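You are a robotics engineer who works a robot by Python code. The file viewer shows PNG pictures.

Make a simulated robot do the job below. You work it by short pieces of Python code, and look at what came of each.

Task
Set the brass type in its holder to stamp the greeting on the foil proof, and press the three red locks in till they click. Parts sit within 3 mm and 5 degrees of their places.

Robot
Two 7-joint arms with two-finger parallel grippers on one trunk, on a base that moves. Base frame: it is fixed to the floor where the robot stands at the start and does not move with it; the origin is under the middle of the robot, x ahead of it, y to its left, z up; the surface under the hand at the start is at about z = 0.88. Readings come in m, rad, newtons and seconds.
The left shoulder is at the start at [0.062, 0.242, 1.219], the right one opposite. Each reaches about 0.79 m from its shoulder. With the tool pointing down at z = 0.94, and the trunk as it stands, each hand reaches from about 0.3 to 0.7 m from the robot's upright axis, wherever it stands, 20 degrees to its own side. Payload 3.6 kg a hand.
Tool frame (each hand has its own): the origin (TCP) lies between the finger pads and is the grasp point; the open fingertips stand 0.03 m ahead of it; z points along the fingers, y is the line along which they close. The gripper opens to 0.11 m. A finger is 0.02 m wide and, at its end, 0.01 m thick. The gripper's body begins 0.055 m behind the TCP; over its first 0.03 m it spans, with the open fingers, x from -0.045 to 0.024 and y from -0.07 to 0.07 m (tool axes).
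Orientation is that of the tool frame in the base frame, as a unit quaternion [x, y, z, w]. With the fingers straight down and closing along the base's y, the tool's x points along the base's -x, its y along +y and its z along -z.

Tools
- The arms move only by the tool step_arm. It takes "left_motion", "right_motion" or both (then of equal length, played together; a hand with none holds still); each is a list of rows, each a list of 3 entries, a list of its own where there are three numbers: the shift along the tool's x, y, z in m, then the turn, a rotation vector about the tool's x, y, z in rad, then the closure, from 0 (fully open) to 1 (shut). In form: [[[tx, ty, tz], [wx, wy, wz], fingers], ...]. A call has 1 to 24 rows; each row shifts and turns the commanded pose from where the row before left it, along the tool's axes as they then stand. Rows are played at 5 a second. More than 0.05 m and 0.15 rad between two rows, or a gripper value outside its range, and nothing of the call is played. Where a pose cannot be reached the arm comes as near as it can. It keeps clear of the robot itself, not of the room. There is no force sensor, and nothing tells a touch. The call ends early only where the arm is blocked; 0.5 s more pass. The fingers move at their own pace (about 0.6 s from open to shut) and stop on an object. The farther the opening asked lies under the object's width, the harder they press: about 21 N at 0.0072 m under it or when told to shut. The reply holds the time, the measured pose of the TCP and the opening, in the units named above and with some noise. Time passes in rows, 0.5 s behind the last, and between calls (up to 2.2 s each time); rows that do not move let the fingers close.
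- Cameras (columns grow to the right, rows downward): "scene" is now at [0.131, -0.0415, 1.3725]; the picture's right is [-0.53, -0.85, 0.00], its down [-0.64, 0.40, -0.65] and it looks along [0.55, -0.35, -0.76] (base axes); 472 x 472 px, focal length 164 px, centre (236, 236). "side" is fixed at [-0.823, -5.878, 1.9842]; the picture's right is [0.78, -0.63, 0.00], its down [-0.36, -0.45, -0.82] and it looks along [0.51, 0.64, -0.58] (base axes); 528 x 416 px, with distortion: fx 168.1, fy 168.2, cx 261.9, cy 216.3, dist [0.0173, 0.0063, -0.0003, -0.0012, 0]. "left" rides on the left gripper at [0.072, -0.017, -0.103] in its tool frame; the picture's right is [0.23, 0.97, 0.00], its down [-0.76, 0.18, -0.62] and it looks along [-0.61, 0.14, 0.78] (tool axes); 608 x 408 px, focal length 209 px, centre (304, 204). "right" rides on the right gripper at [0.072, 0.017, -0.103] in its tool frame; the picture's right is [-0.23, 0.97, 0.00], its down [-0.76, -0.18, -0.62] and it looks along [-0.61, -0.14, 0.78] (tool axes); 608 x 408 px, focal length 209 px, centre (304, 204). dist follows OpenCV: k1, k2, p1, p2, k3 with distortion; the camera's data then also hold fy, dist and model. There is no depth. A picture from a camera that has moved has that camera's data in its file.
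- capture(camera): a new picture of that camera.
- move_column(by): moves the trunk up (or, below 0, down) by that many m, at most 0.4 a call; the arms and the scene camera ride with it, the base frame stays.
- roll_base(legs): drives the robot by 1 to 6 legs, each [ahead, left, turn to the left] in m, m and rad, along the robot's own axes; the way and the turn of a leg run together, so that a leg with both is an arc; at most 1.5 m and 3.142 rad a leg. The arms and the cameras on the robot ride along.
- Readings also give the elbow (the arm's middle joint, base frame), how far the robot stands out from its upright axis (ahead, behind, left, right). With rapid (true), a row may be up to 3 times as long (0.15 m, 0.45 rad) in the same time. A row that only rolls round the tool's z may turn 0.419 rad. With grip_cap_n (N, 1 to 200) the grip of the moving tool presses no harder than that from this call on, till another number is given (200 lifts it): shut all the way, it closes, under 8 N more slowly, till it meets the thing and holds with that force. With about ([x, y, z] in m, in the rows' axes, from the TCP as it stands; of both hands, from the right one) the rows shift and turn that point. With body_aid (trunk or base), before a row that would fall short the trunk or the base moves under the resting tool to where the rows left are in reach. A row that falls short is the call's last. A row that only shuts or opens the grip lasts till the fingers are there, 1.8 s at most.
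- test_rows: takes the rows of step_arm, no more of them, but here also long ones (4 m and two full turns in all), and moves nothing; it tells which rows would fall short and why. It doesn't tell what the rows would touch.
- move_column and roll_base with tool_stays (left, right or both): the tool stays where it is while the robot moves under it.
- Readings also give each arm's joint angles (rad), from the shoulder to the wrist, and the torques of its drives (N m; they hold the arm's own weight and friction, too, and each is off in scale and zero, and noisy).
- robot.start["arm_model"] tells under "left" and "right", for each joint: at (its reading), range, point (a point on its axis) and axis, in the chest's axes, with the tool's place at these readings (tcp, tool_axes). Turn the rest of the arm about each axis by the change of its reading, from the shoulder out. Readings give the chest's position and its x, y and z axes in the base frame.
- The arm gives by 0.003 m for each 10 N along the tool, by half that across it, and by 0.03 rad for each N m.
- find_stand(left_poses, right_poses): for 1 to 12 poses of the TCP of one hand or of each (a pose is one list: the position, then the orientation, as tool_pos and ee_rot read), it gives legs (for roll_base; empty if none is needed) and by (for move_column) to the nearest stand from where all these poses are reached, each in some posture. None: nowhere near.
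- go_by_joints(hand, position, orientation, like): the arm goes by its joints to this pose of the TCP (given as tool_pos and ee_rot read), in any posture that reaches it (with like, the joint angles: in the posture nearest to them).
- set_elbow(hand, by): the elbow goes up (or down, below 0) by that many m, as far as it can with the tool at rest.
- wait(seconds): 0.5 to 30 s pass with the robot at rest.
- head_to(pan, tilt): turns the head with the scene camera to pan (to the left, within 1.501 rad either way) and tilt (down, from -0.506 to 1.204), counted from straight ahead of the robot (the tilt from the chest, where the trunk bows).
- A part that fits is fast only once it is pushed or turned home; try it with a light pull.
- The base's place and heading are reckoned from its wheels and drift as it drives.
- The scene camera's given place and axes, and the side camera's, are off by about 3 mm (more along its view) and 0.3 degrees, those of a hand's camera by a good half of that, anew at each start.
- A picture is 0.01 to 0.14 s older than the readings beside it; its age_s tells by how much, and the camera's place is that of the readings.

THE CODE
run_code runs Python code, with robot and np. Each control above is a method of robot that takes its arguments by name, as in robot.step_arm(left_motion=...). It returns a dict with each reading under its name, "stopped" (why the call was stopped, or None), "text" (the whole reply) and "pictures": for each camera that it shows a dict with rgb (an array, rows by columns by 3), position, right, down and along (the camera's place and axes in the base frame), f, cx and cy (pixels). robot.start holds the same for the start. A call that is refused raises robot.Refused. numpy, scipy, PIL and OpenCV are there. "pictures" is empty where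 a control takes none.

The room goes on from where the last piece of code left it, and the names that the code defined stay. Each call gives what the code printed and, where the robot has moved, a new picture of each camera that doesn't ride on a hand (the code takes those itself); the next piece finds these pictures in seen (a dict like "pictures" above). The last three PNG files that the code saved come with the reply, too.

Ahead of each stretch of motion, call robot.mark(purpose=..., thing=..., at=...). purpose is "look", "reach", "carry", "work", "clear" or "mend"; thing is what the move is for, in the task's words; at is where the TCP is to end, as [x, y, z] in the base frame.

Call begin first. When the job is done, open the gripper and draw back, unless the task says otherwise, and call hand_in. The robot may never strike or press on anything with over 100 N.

Request:
begin()

```text
The code runs in /workdir/runs/start0.
clock: 0.0
left_tool_pos: [0.3534, 0.2424, 1.1002]
left_ee_rot: [-0.001, 1.0, 0.0, 0.0]
left_grip_width: 0.1101
left_joint angles: [1.761, 1.07, -1.377, 2.299, 2.522, -2.161, 2.002]
left_joint torques: [11.67, 0.05, 7.34, -0.65, 0.04, -0.03, 0.0]
left_elbow: [0.2386, 0.5022, 1.2366]
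right_tool_pos: [0.3192, -0.4726, 1.2306]
right_ee_rot: [0.0, 1.0, -0.001, 0.0]
right_grip_width: 0.1098
right_joint angles: [0.4, 2.351, -0.243, 1.888, 2.861, -1.759, 0.607]
right_joint torques: [5.02, 12.38, 7.92, -4.11, -0.07, 0.04, -0.08]
right_elbow: [0.0325, -0.4695, 1.4346]
trunk travel left (down, up): [-0.335, 0.428]
robot x, y, heading: [0.0021, -0.0007, 0.001]
stands out: [0.411, 0.27, 0.566, 0.545]
chest position: [0.0418, -0.0006, 1.2218]
chest axes: [[0.993, 0.0, -0.1184], [0.0, 1.0, 0.0001], [0.1184, -0.0001, 0.993]]
head pan, tilt: [-0.562, 0.86]
at 0 s; pictures: scene, side
```

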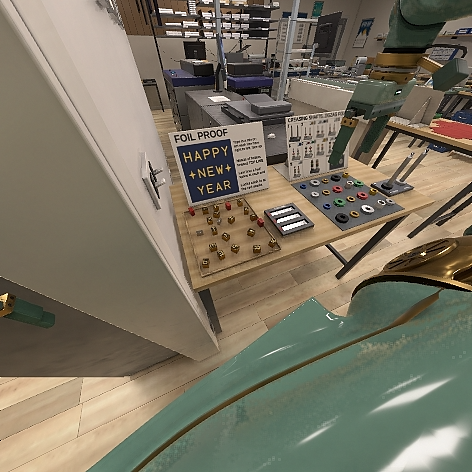

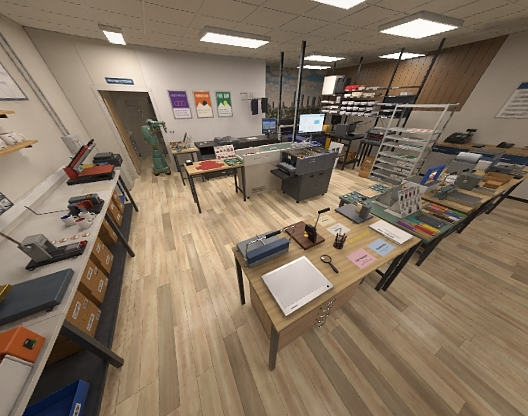

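```python
from PIL import Image
import cv2
print(robot.start.keys())
print(robot.start['text'] if 'text' in robot.start else '')
print(robot.start['arm_model'])
def save(p,name,box=None,s=1):
    im=Image.fromarray(np.array(p['rgb']).astype(np.uint8))
    if box: im=im.crop(box)
    if s!=1: im=im.resize((int(im.width*s),int(im.height*s)),Image.LANCZOS)
    im.save(name)
r=robot.capture(camera='scene'); ps=r['pictures']['scene']
print({k:v for k,v in ps.items() if k!='rgb'})
save(ps,'a.png',(150,100,450,310),4)
r=robot.capture(camera='right'); pr=r['pictures']['right']
print({k:v for k,v in pr.items() if k!='rgb'})
save(pr,'b.png',None,2)
r=robot.capture(camera='left'); pl=r['pictures']['left']
save(pl,'c.png',None,2)
```

```text
dict_keys(['stopped', 'text', 'clock', 'left_tool_pos', 'left_ee_rot', 'left_grip_width', 'left_joint angles', 'left_joint torques', 'left_elbow', 'right_tool_pos', 'right_ee_rot', 'right_grip_width', 'right_joint angles', 'right_joint torques', 'right_elbow', 'trunk travel left (down, up)', 'robot x, y, heading', 'stands out', 'chest position', 'chest axes', 'head pan, tilt', 'pictures', 'arm_model'])
clock: 0.0
left_tool_pos: [0.3534, 0.2424, 1.1002]
left_ee_rot: [-0.001, 1.0, 0.0, 0.0]
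left_grip_width: 0.1101
left_joint angles: [1.761, 1.07, -1.377, 2.299, 2.522, -2.161, 2.002]
left_joint torques: [11.67, 0.05, 7.34, -0.65, 0.04, -0.03, 0.0]
left_elbow: [0.2386, 0.5022, 1.2366]
right_tool_pos: [0.3192, -0.4726, 1.2306]
right_ee_rot: [0.0, 1.0, -0.001, 0.0]
right_grip_width: 0.1098
right_joint angles: [0.4, 2.351, -0.243, 1.888, 2.861, -1.759, 0.607]
right_joint torques: [5.02, 12.38, 7.92, -4.11, -0.07, 0.04, -0.08]
right_elbow: [0.0325, -0.4695, 1.4346]
trunk travel left (down, up): [-0.335, 0.428]
robot x, y, heading: [0.0021, -0.0007, 0.001]
stands out: [0.411, 0.27, 0.566, 0.545]
chest position: [0.0418, -0.0006, 1.2218]
chest axes: [[0.993, 0.0, -0.1184], [0.0, 1.0, 0.0001], [0.1184, -0.0001, 0.993]]
head pan, tilt: [-0.562, 0.86]
{'left': {'at': [1.76051, 1.06936, -1.37741, 2.29842, 2.5213, -2.15984, 2.00224], 'range': [[-1.15192, 2.96706], [-0.40143, 2.56563], [-2.56563, 2.56563], [0.03491, 2.51327], [-2.86234, 2.86234], [-2.86234, 2.86234], [-3.00197, 3.00197]], 'point': [[0.0195, 0.1737, 0.0002], [0.0195, 0.2418, 0.0002], [0.0637, 0.3239, 0.0087], [0.1904, 0.5016, 0.0388], [0.2431, 0.4253, 0.0662], [0.2999, 0.2421, 0.1057], [0.3063, 0.2421, 0.0511]], 'axis': [[0.0, -1.0, 0.0001], [-0.1889, 0.0001, 0.982], [-0.472, -0.8769, -0.0908], [0.3508, -0.0924, -0.9319], [-0.29, 0.9355, -0.2019], [-0.8404, 0.3614, 0.4039], [-0.1179, -0.0001, 0.993]], 'slides': [False, False, False, False, False, False, False], 'tcp': [0.3223, 0.2422, -0.083], 'tool_axes': [[-0.993, -0.0009, -0.1179], [-0.0009, 1.0, 0.0], [0.1179, 0.0001, -0.993]]}, 'right': {'at': [0.40055, 2.35061, -0.24208, 1.88845, 2.8599, -1.75877, 0.60685], 'range': [[-1.15192, 2.96706], [-0.40143, 2.56563], [-2.56563, 2.56563], [0.03491, 2.51327], [-2.86234, 2.86234], [-2.86234, 2.86234], [-3.00197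, 3.00197]], 'point': [[0.0195, -0.1736, 0.0002], [0.0195, -0.2416, 0.0002], [-0.0062, -0.3082, 0.0608], [-0.0381, -0.4684, 0.2087], [0.0551, -0.4839, 0.2295], [0.2505, -0.4718, 0.2311], [0.2571, -0.4718, 0.1765]], 'axis': [[0.0, -1.0, 0.0001], [-0.9207, 0.0, -0.3902], [-0.2744, -0.711, 0.6475], [-0.0487, 0.6827, 0.7291], [0.998, 0.062, 0.0086], [0.5492, -0.7121, -0.4374], [0.1188, -0.0008, -0.9929]], 'slides': [False, False, False, False, False, False, False], 'tcp': [0.2731, -0.4719, 0.0425], 'tool_axes': [[-0.9929, 0.0008, -0.1188], [0.0009, 1.0, -0.0007], [0.1188, -0.0008, -0.9929]]}}
{'position': array([ 0.131 , -0.0415,  1.3725]), 'right': array([-5.332e-01, -8.460e-01,  1.000e-04]), 'down': array([-0.6414,  0.4041, -0.6522]), 'along': array([ 0.5517, -0.3478, -0.758 ]), 'f': 163.6, 'cx': 236.0, 'cy': 236.0, 'age_s': 0.101}
{'position': array([ 0.2484, -0.4559,  1.3341]), 'right': array([ 0.2276,  0.9738, -0.0011]), 'down': array([ 0.7613, -0.1773,  0.6237]), 'along': array([ 0.607 , -0.1427, -0.7817]), 'f': 209.1, 'cx': 304.0, 'cy': 204.0, 'age_s': 0.121}
at 0 s; pictures: a.png, b.png, c.png
```

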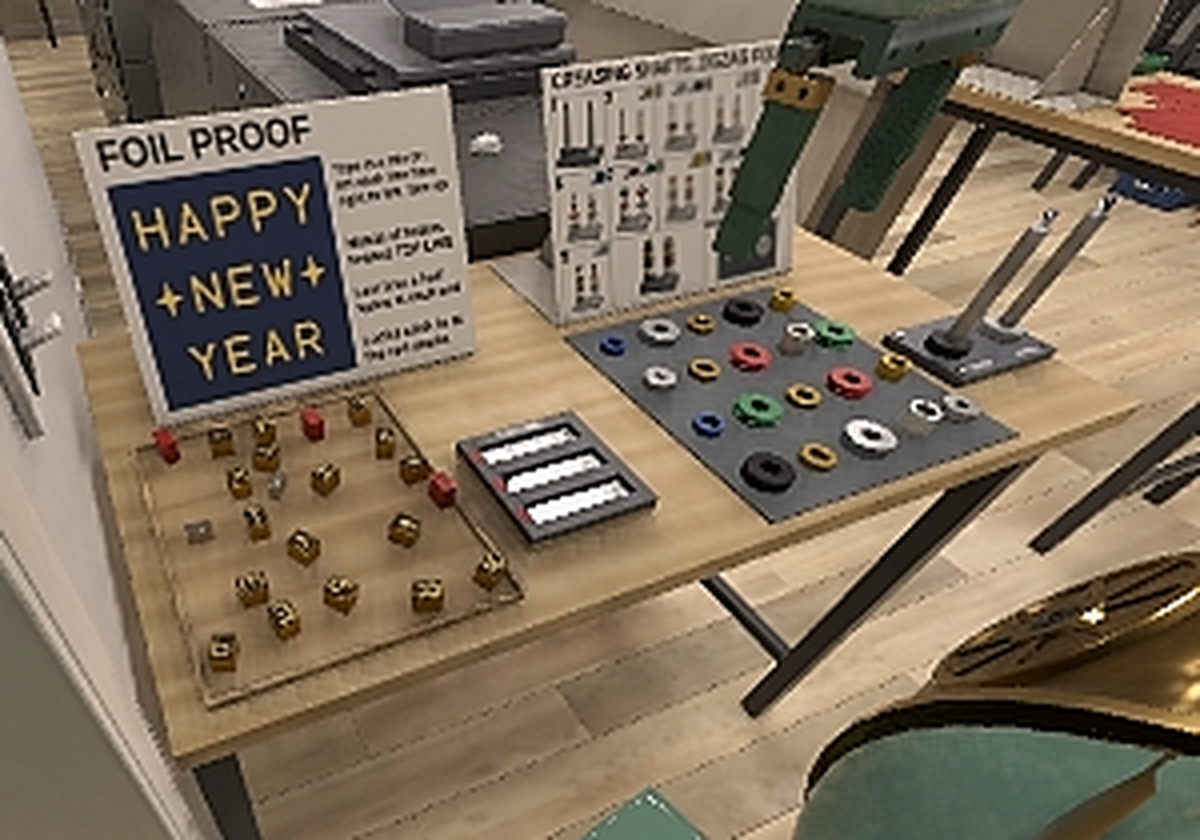

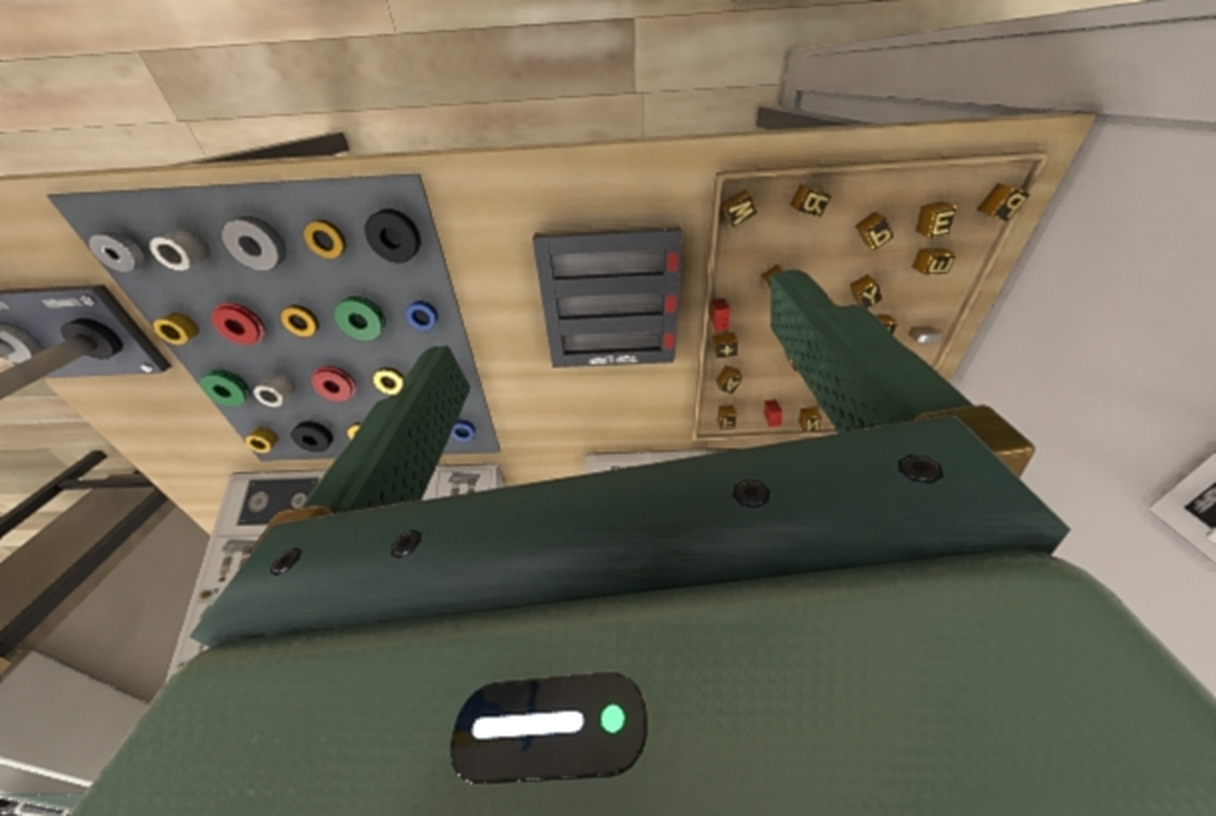

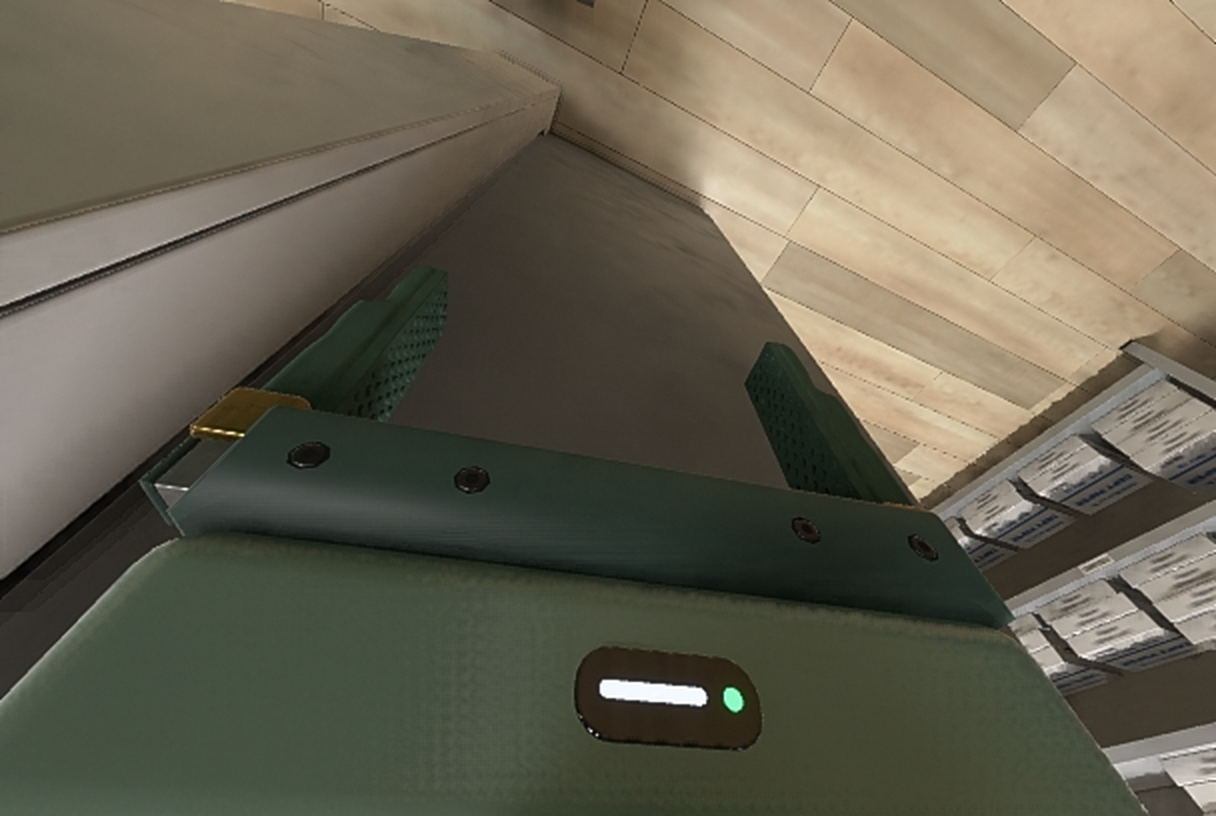

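```python
def avg(cam,n=6):
    L=[robot.capture(camera=cam)['pictures'][cam] for _ in range(n)]
    p=dict(L[-1]); p['rgb']=np.mean([np.array(x['rgb']).astype(float) for x in L],0)
    for k in ['position','right','down','along']:
        p[k]=np.mean([x[k] for x in L],0)
    return p
ps0=avg('scene',8); pr0=avg('right',8)
save(ps0,'a.png',(165,118,275,210),10)
save(pr0,'b.png',(255,60,540,235),5)
def ray(p,u,v):
    d=np.array(p['along'])+np.array(p['right'])*(u-p['cx'])/p['f']+np.array(p['down'])*(v-p['cy'])/p['f']
    return np.array(p['position']),d/np.linalg.norm(d)
def onz(p,u,v,z):
    o,d=ray(p,u,v); return o+d*(z-o[2])/d[2]
def proj(p,X):
    d=np.array(X)-p['position']; a=d@p['along']
    return np.stack([p['cx']+p['f']*(d@p['right'])/a,p['cy']+p['f']*(d@p['down'])/a],-1)
def tri(obs):
    A=np.zeros((3,3));b=np.zeros(3)
    for p,u,v in obs:
        o,d=ray(p,u,v); M=np.eye(3)-np.outer(d,d); A+=M;b+=M@o
    X=np.linalg.solve(A,b)
    return X,[np.round(proj(p,X)-[u,v],2) for p,u,v in obs]
S=lambda x,y:(ps0,150+x/4,100+y/4)
R=lambda x,y:(pr0,x/2,y/2)
for n,a,b in [('holder near right',S(657,502),R(534,235)),('holder near left',S(531,540),R(682,228)),('holder far left',S(457,443),R(674,362)),('holder far right',S(571,410),R(553,366)),('mat near left',S(772,521),R(419,175)),('mat near right',S(1020,434),R(48,195)),('mat far left',S(566,338),R(499,451)),('table near left',S(176,757),R(1096,114)),('tray nl',S(207,705),R(1045,154)),('tray nr',S(523,595),R(717,173))]:
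    print(n,tri([a,b]))
```

```text
holder near right (array([ 0.35439636, -0.557173  ,  0.8981156 ]), [array([0.09, 0.06]), array([0.12, 0.15])])
holder near left (array([ 0.38168211, -0.41182024,  0.9008697 ]), [array([0.29, 0.26]), array([0.31, 0.67])])
holder far left (array([ 0.5323089 , -0.44050276,  0.90120346]), [array([-0.08, -0.12]), array([-0.07, -0.27])])
holder far right (array([ 0.50420968, -0.58480775,  0.90377725]), [array([0.08, 0.08]), array([0.1 , 0.18])])
mat near left (array([ 0.28035259, -0.64833464,  0.88524471]), [array([0.05, 0.02]), array([0.06, 0.05])])
mat near right (array([ 0.21307355, -1.01121999,  0.88484693]), [array([-0.1, -0. ]), array([-0.34, -0.17])])
mat far left (array([ 0.63913418, -0.71579368,  0.88415817]), [array([-0.14, -0.24]), array([-0.17, -0.48])])
table near left (array([ 0.37372972, -0.04108106,  0.88115421]), [array([0.04, 0.06]), array([0.06, 0.08])])
tray nl (array([ 0.39581076, -0.07915598,  0.88937551]), [array([0.19, 0.24]), array([0.18, 0.49])])
tray nr (array([ 0.3442897 , -0.37190825,  0.88474886]), [array([0.27, 0.23]), array([0.27, 0.63])])
at 0 s; pictures: a.png, b.png
```

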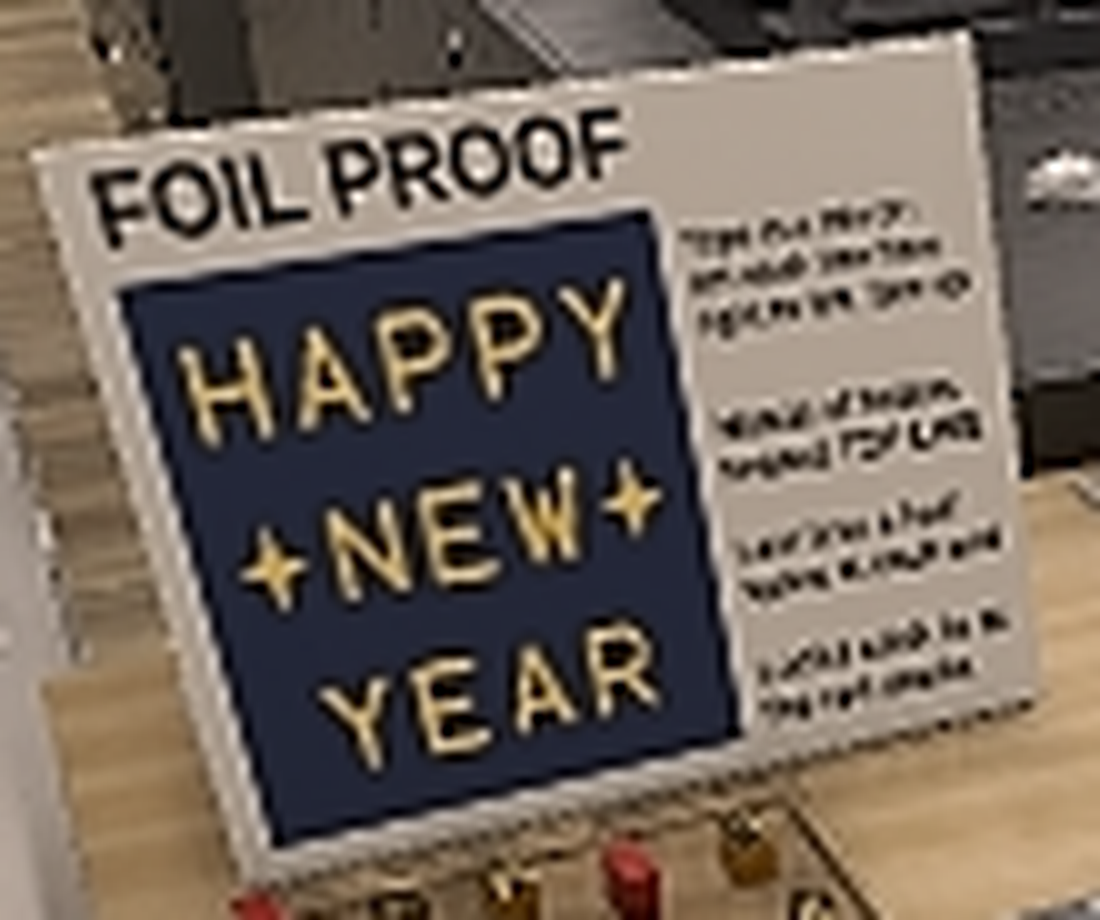

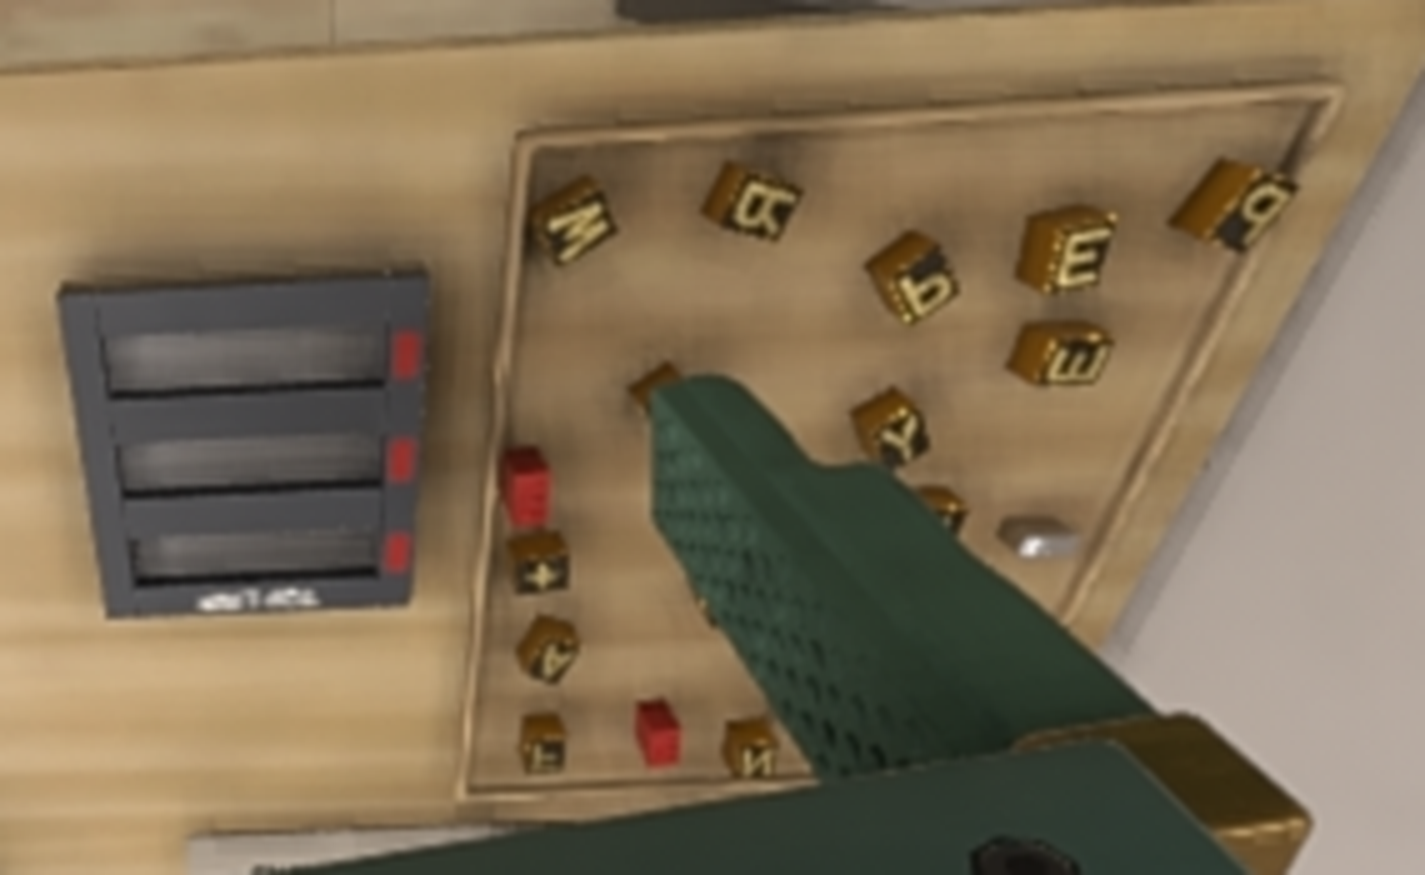

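```python
TH=np.radians(-10.7)
U=np.array([np.cos(TH),np.sin(TH),0]);V=np.array([-np.sin(TH),np.cos(TH),0]);Z=np.array([0,0,1.])
from PIL import ImageDraw
def ortho(p,z,xr,yr,res=0.0004,grid=0.02,name=None):
    # base axes; picture up = +x, left = +y
    xs=np.arange(xr[1],xr[0],-res); ys=np.arange(yr[1],yr[0],-res)
    X,Y=np.meshgrid(xs,ys,indexing='ij')
    P=np.stack([X,Y,np.full_like(X,z)],-1)
    uv=proj(p,P).astype(np.float32)
    im=cv2.remap(np.array(p['rgb']).astype(np.float32),uv[...,0]-0.5,uv[...,1]-0.5,cv2.INTER_CUBIC)
    im=Image.fromarray(np.clip(im,0,255).astype(np.uint8))
    d=ImageDraw.Draw(im)
    if grid:
        for x in np.arange(np.ceil(xr[0]/grid)*grid,xr[1],grid):
            r=(xr[1]-x)/res; d.line([(0,r),(8,r)],fill=(0,255,255)); d.text((10,r-5),'%.2f'%x,fill=(0,255,255))
            for y in np.arange(np.ceil(yr[0]/grid)*grid,yr[1],grid):
                c=(yr[1]-y)/res; d.point([(c,r),(c+1,r),(c,r+1),(c-1,r),(c,r-1)],fill=(0,255,255))
        for y in np.arange(np.ceil(yr[0]/grid)*grid,yr[1],grid):
            c=(yr[1]-y)/res; d.line([(c,0),(c,8)],fill=(0,255,255)); d.text((c-14,10),'%.2f'%y,fill=(0,255,255))
    if name: im.save(name)
    return im
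ortho(ps0,0.908,(0.32,0.74),(-0.62,-0.04),0.0004,name='a.png')
ortho(pr0,0.908,(0.32,0.74),(-0.62,-0.04),0.0004,name='b.png')
save(ps0,'c.png',(0,0,472,472),2.5)
```

```text
at 0 s; pictures: a.png, b.png, c.png
```

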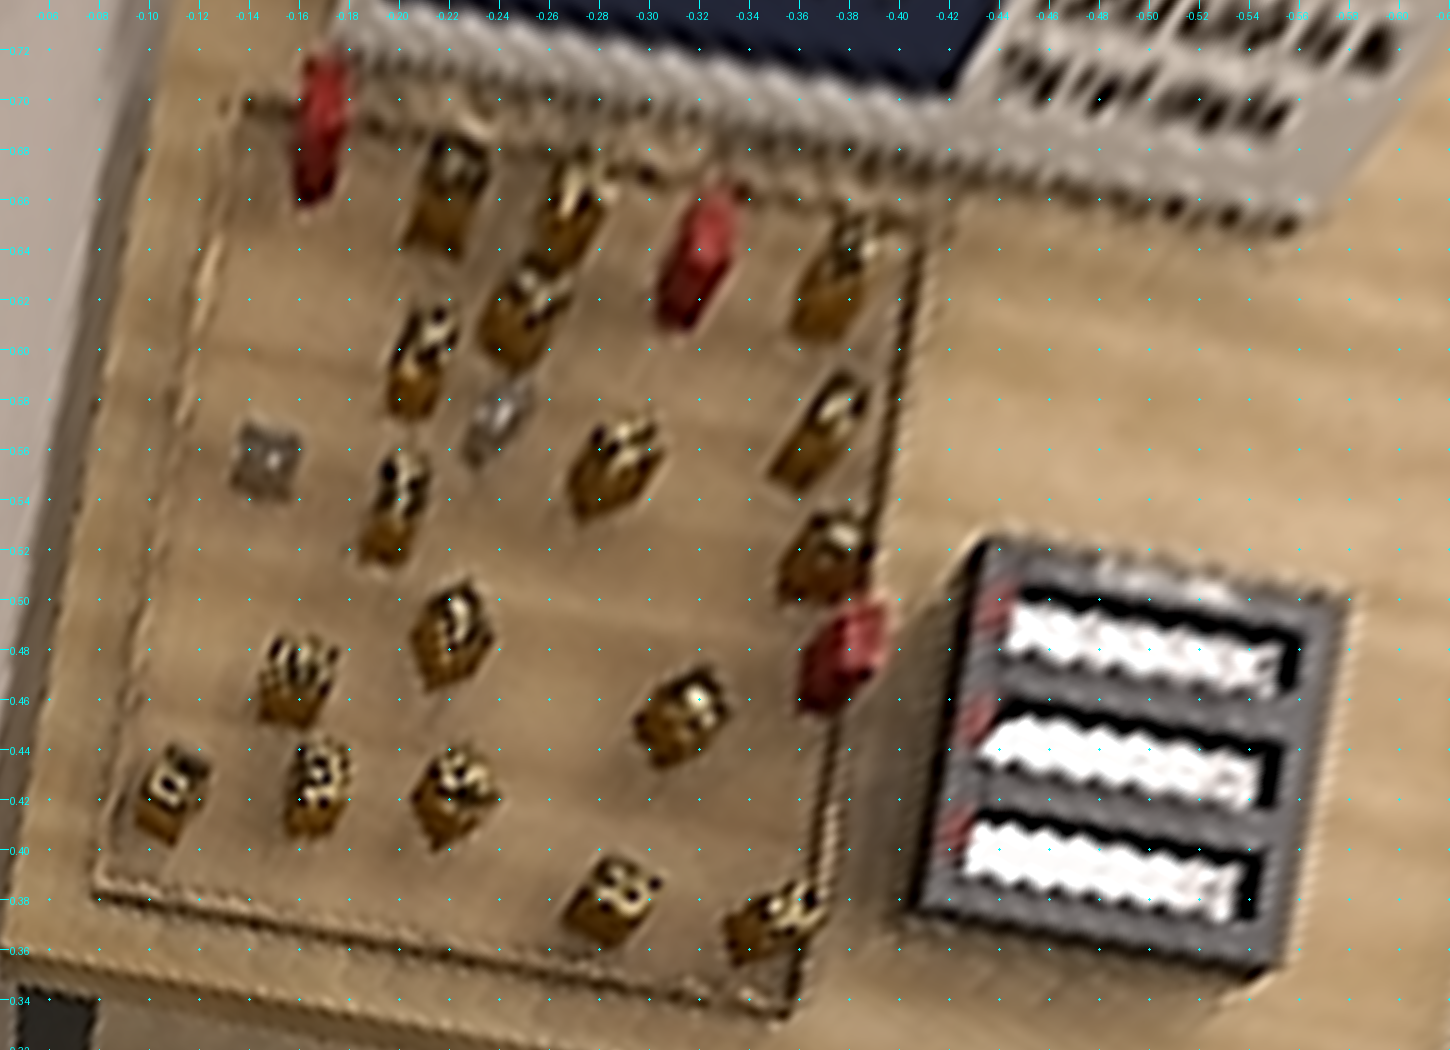

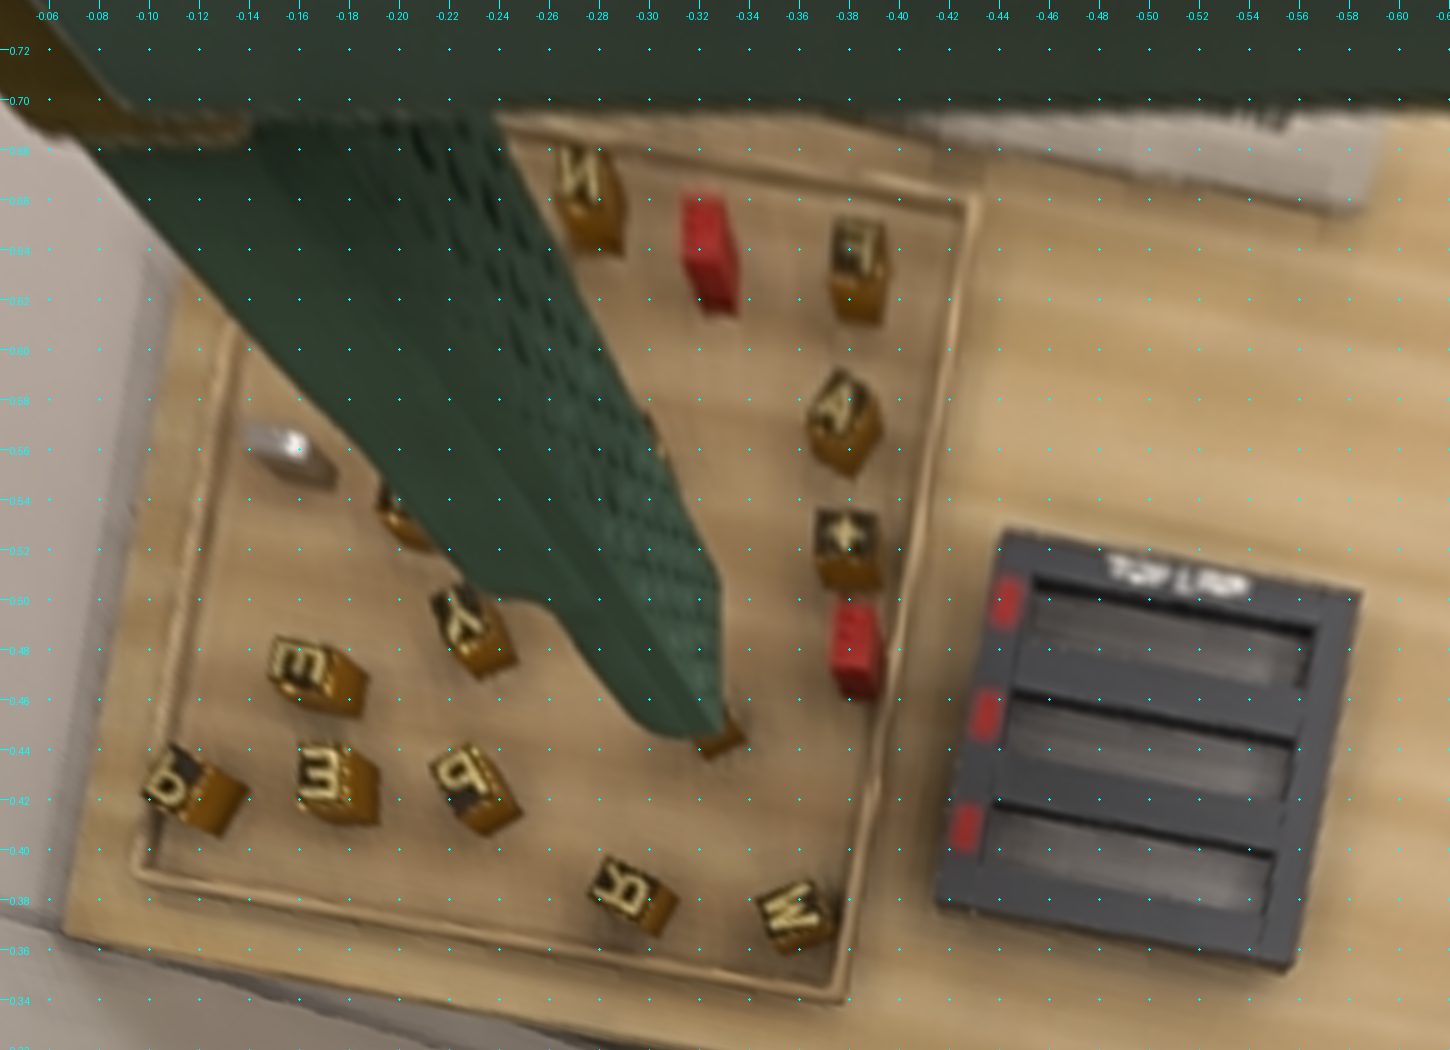

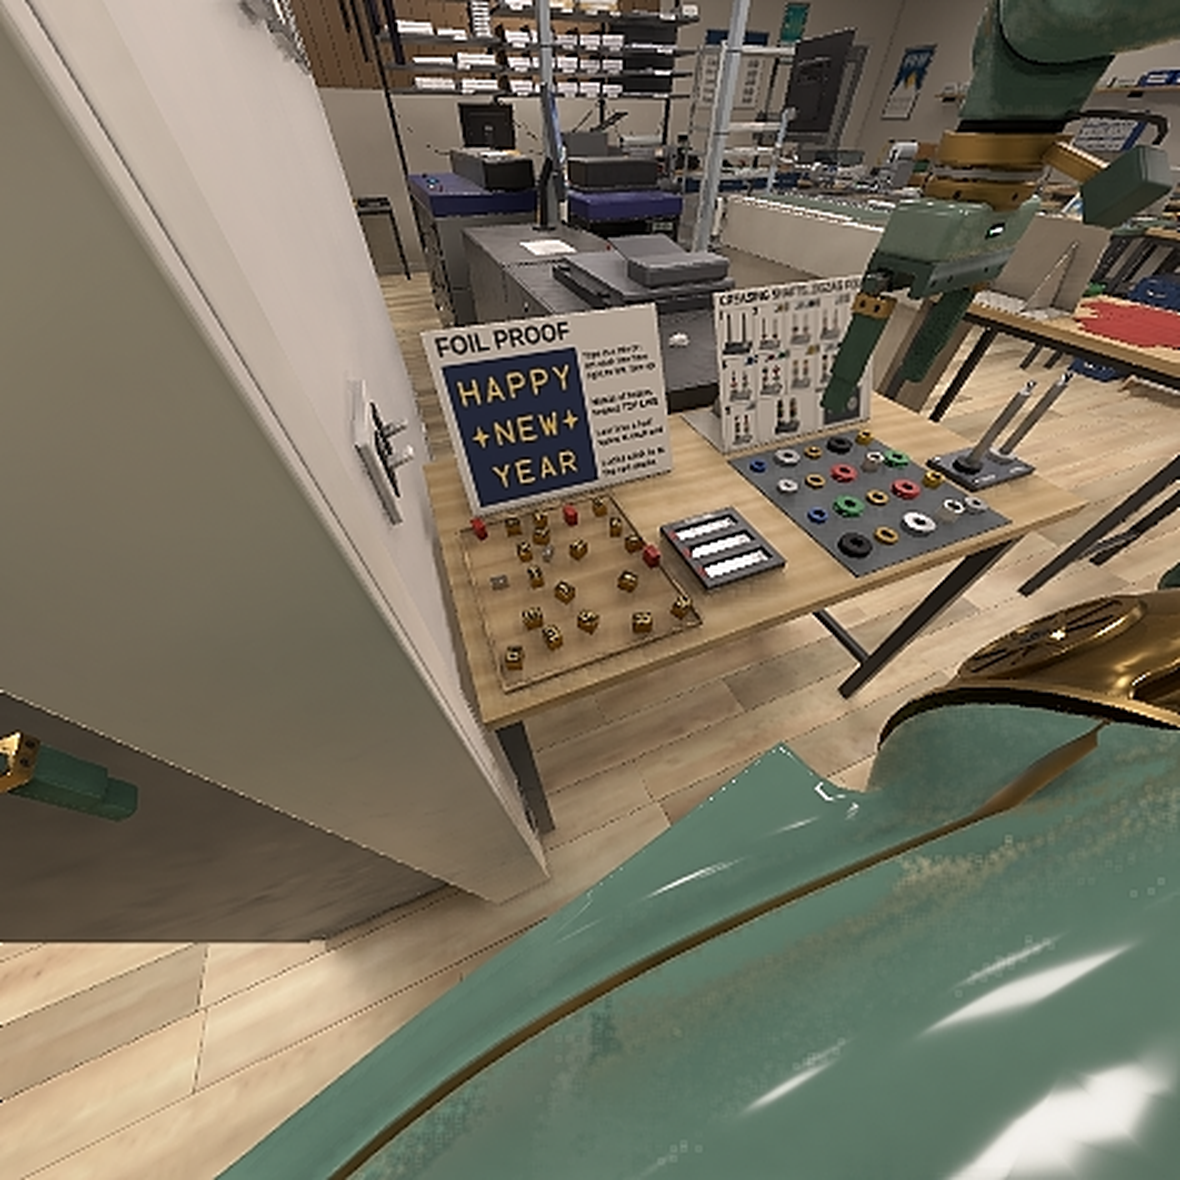

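```python
pside=robot.capture(camera='side')['pictures']['side']
save(pside,'a.png',(90,80,260,220),7)
save(pr0,'b.png',(400,0,608,408),3)
pl0=avg('left',3)
print({k:v for k,v in pl0.items() if k!='rgb'})
S2=lambda x,y:(ps0,x/2.5,y/2.5)
for n,xy in [('corner1',(549,876)),('corner2',(500,903)),('c3',(456,884)),('c4',(318,941))]:
    print(n,onz(*S2(*xy),0.0))
for n,xy in [('a',(560,88)),('b',(549,134)),('c',(705,205)),('d',(918,502)),('e',(505,55))]:
    print(n,onz(pl0,xy[0]/2,xy[1]/2,0.0))
for n,xy in [('a',(786,47)),('b',(1096,114)),('c',(797,92)),('d',(960,372))]:
    print(n,onz(pr0,xy[0]/2,xy[1]/2,0.0),onz(pr0,xy[0]/2,xy[1]/2,0.881))
from scipy.spatial.transform import Rotation as Rot
def Rdown(yaw):  # yaw 0: tool x = -X, y=+Y
    return Rot.from_euler('z',yaw)*Rot.from_quat([0,1,0,0])
def pose(p,yaw): return list(p)+list(Rdown(yaw).as_quat())
for P in [[0.68,-0.17,0.94],[0.67,-0.27,0.94],[0.64,-0.32,0.94],[0.43,-0.11,0.94],[0.38,-0.355,0.94],[0.48,-0.55,0.94],[0.38,-0.54,0.94]]:
    for yw in [-100,80]:
        r=robot.find_stand(right_poses=[pose(P,np.radians(yw))]); print(P,yw,r['text'])
```

```text
{'position': array([0.2805, 0.2248, 1.2032]), 'right': array([-2.286e-01,  9.735e-01,  5.000e-04]), 'down': array([0.7622, 0.1786, 0.6222]), 'along': array([ 0.6057,  0.1426, -0.7829]), 'f': 209.1, 'cx': 304.0, 'cy': 204.0, 'age_s': 0.112}
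corner1 [ 0.30808143 -0.01936444  0.        ]
corner2 [0.32552934 0.1196571  0.        ]
c3 [0.42783622 0.20445153 0.        ]
c4 [0.50163108 0.54343732 0.        ]
a [0.32705371 0.12369557 0.        ]
b [0.4205291  0.11186111 0.        ]
c [0.4831333  0.53724911 0.        ]
d [1.41797053 1.91794226 0.        ]
e [ 0.29763858 -0.00321986  0.        ]
a [ 0.29558112 -0.02671273  0.        ] [ 0.26442411 -0.31013525  0.881     ]
b [0.61689893 0.76550902 0.        ] [ 0.37355319 -0.04107321  0.881     ]
c [0.39166576 0.0032128  0.        ] [ 0.29705731 -0.29997165  0.881     ]
d [1.41774726 0.6483246  0.        ] [ 0.64554507 -0.08087252  0.881     ]
[0.68, -0.17, 0.94] -100 legs: [[0.0, 0.0, 0.524]]
by: -0.1
[0.68, -0.17, 0.94] 80 legs: [[0.0, 0.0, 0.524]]
by: -0.1
[0.67, -0.27, 0.94] -100 legs: [[0.0, 0.0, 0.524]]
by: -0.1
[0.67, -0.27, 0.94] 80 legs: [[0.0, 0.0, 0.524]]
by: -0.1
[0.64, -0.32, 0.94] -100 legs: [[0.0, 0.0, 0.262]]
by: -0.2
[0.64, -0.32, 0.94] 80 legs: [[0.0, 0.0, 0.262]]
by: -0.2
[0.43, -0.11, 0.94] -100 legs: []
by: 0.0
[0.43, -0.11, 0.94] 80 legs: []
by: 0.0
[0.38, -0.355, 0.94] -100 legs: []
by: 0.0
[0.38, -0.355, 0.94] 80 legs: []
by: 0.0
[0.48, -0.55, 0.94] -100 legs: []
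by: -0.2
[0.48, -0.55, 0.94] 80 legs: []
by: -0.2
[0.38, -0.54, 0.94] -100 legs: []
by: 0.0
[0.38, -0.54, 0.94] 80 legs: []
by: 0.0
at 0 s; pictures: scene, side, a.png, b.png
```

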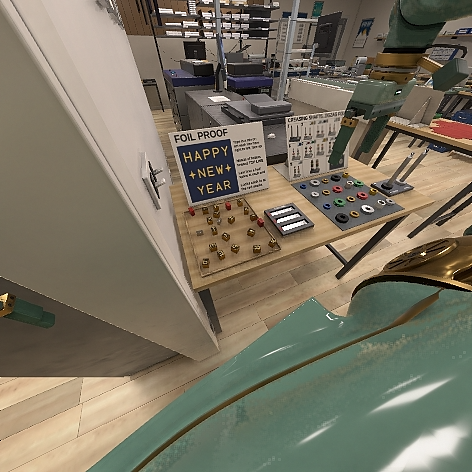

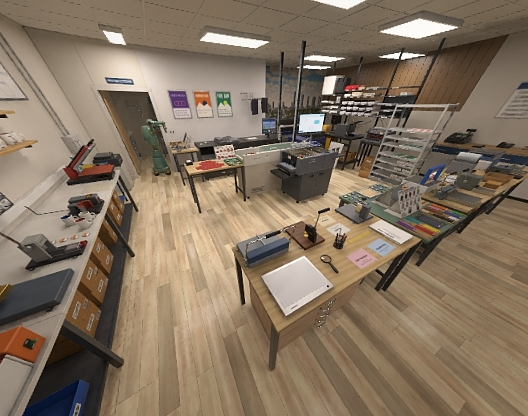

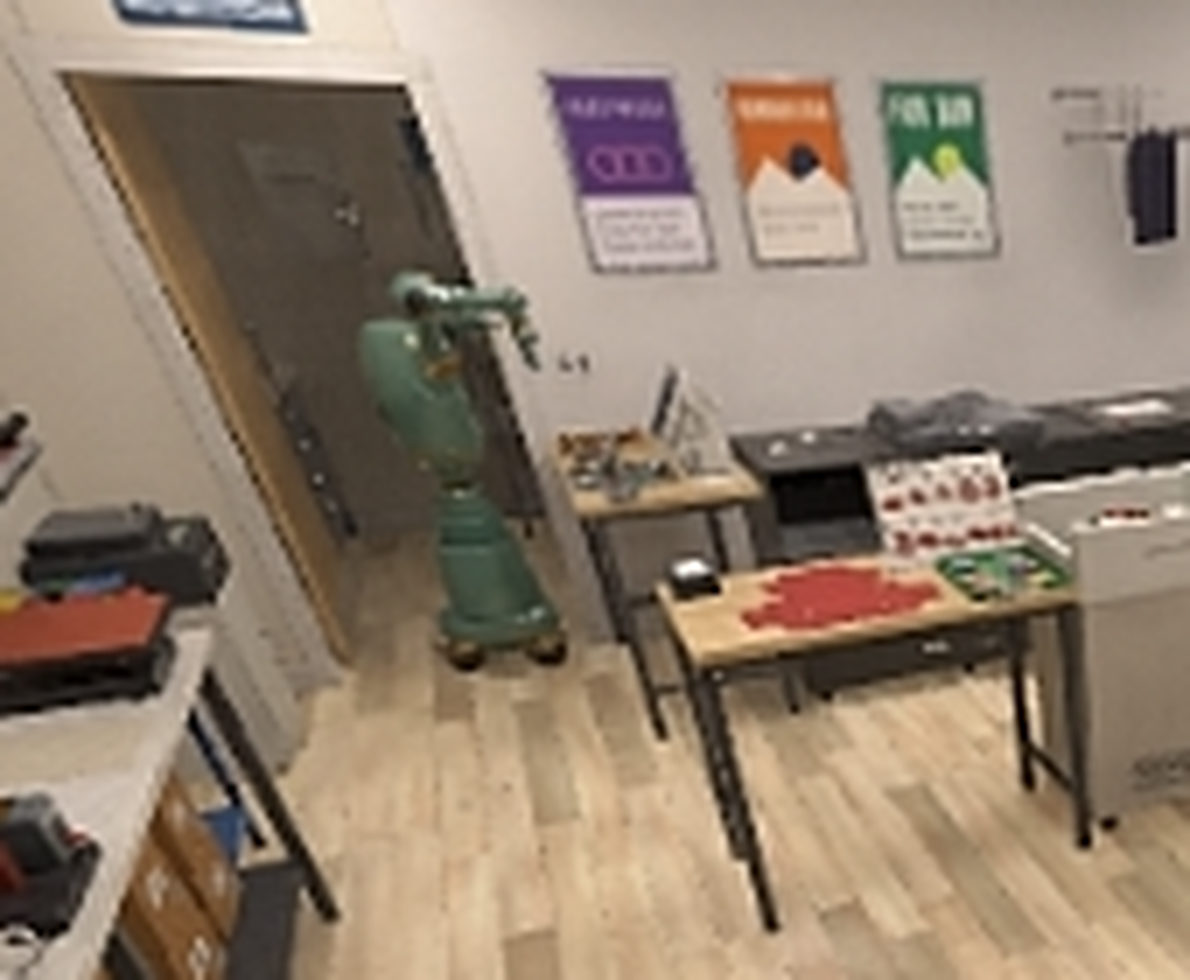

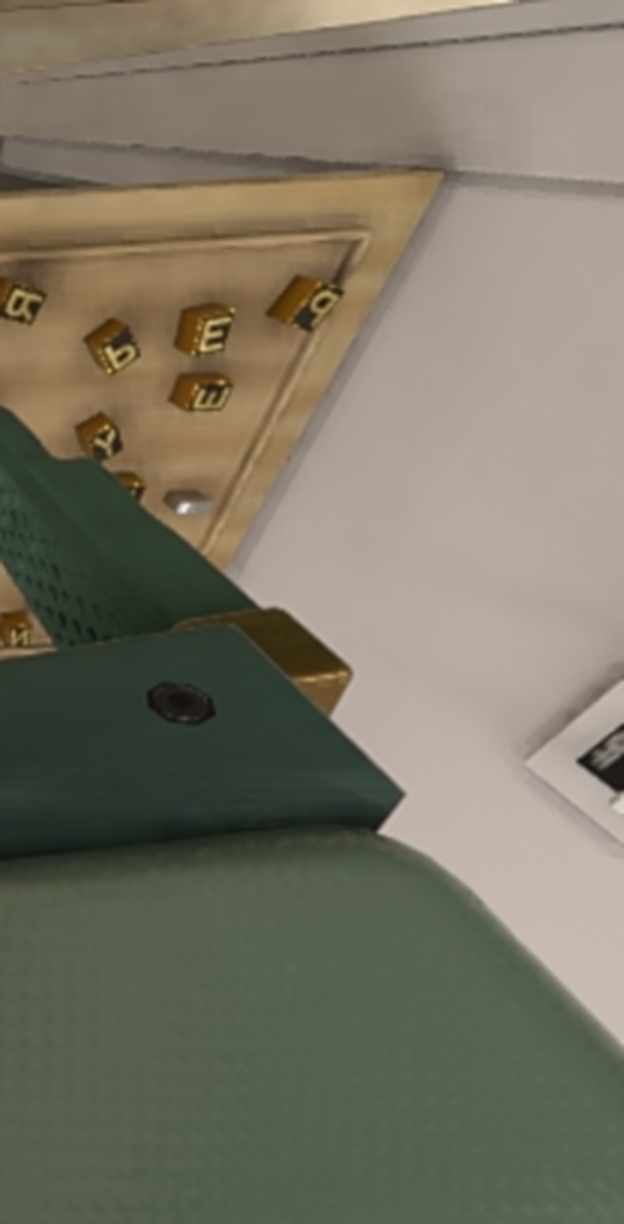

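```python
ST=robot.start
def cur(st=None):
    st=st or ST
    return np.array(st['right_tool_pos']),Rot.from_quat(st['right_ee_rot'])
def rowto(p0,R0,p1,R1,g):
    return [list(R0.inv().apply(np.array(p1)-p0)),list((R0.inv()*R1).as_rotvec()),g]
p0,R0=cur()
for P in [[0.68,-0.17,0.94],[0.67,-0.27,0.94],[0.64,-0.32,0.94],[0.60,-0.21,0.94],[0.43,-0.11,0.94],[0.48,-0.55,0.94]]:
    for yw in [0,-100,80]:
        r=robot.test_rows(right_motion=[rowto(p0,R0,P,Rdown(np.radians(yw)),0)]); print(P,yw,r['text'])
```

```text
[0.68, -0.17, 0.94] 0 right hand would fall short: row 1 (row 1: joint 1, 2 at its end (1 is at the shoulder); short by 0.161 m and 0.0 rad; the last pose is in reach with the trunk moved by -0.2 m; with body_aid the robot looks for a place from which the rows are in reach)
[0.68, -0.17, 0.94] -100 right hand would fall short: row 1 (row 1: joint 1, 2 at its end (1 is at the shoulder); short by 0.161 m and 0.506 rad; the last pose is in reach with the trunk moved by -0.2 m; with body_aid the robot looks for a place from which the rows are in reach)
[0.68, -0.17, 0.94] 80 right hand would fall short: row 1 (row 1: joint 1, 2 at its end (1 is at the shoulder); short by 0.161 m and 0.401 rad; the last pose is in reach with the trunk moved by -0.2 m; with body_aid the robot looks for a place from which the rows are in reach)
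[0.67, -0.27, 0.94] 0 right hand would fall short: row 1 (row 1: joint 1, 2 at its end (1 is at the shoulder); short by 0.109 m and 0.0 rad; the last pose is in reach with the trunk moved by -0.15 m; with body_aid the robot looks for a place from which the rows are in reach)
[0.67, -0.27, 0.94] -100 right hand would fall short: row 1 (row 1: joint 1, 2 at its end (1 is at the shoulder); short by 0.108 m and 0.384 rad; the last pose is in reach with the trunk moved by -0.15 m; with body_aid the robot looks for a place from which the rows are in reach)
[0.67, -0.27, 0.94] 80 right hand would fall short: row 1 (row 1: joint 1, 2 at its end (1 is at the shoulder); short by 0.109 m and 0.297 rad; the last pose is in reach with the trunk moved by -0.15 m; with body_aid the robot looks for a place from which the rows are in reach)
[0.64, -0.32, 0.94] 0 right hand would fall short: row 1 (row 1: joint 1, 2 at its end (1 is at the shoulder); short by 0.069 m and 0.0 rad; another posture of the arm reaches the last pose; with body_aid the robot looks for a place from which the rows are in reach)
[0.64, -0.32, 0.94] -100 right hand would fall short: row 1 (row 1: joint 1, 2 at its end (1 is at the shoulder); short by 0.065 m and 0.244 rad; another posture of the arm reaches the last pose; with body_aid the robot looks for a place from which the rows are in reach)
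[0.64, -0.32, 0.94] 80 right hand would fall short: row 1 (row 1: joint 1, 2 at its end (1 is at the shoulder); short by 0.069 m and 0.209 rad; another posture of the arm reaches the last pose; with body_aid the robot looks for a place from which the rows are in reach)
[0.6, -0.21, 0.94] 0 right hand would fall short: row 1 (row 1: joint 1, 2 at its end (1 is at the shoulder); short by 0.075 m and 0.0 rad; another posture of the arm reaches the last pose; with body_aid the robot looks for a place from which the rows are in reach)
[0.6, -0.21, 0.94] -100 right hand would fall short: row 1 (row 1: joint 1, 2 at its end (1 is at the shoulder); short by 0.072 m and 0.244 rad; another posture of the arm reaches the last pose; with body_aid the robot looks for a place from which the rows are in reach)
[0.6, -0.21, 0.94] 80 right hand would fall short: row 1 (row 1: joint 1, 2 at its end (1 is at the shoulder); short by 0.075 m and 0.209 rad; another posture of the arm reaches the last pose; with body_aid the robot looks for a place from which the rows are in reach)
[0.43, -0.11, 0.94] 0 right hand would fall short: row 1 (row 1: joint 1, 2 at its end (1 is at the shoulder); short by 0.048 m and 0.0 rad; another posture of the arm reaches the last pose; with body_aid the robot looks for a place from which the rows are in reach)
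[0.43, -0.11, 0.94] -100 right hand would fall short: row 1 (row 1: joint 2, 7 at its end (1 is at the shoulder); short by 0.081 m and 0.297 rad; another posture of the arm reaches the last pose; with body_aid the robot looks for a place from which the rows are in reach)
[0.43, -0.11, 0.94] 80 right hand would fall short: row 1 (row 1: joint 1, 2 at its end (1 is at the shoulder); short by 0.048 m and 0.14 rad; another posture of the arm reaches the last pose; with body_aid the robot looks for a place from which the rows are in reach)
[0.48, -0.55, 0.94] 0 every row is in reach
[0.48, -0.55, 0.94] -100 every row is in reach
[0.48, -0.55, 0.94] 80 every row is in reach
at 0 s; pictures: scene, side
```

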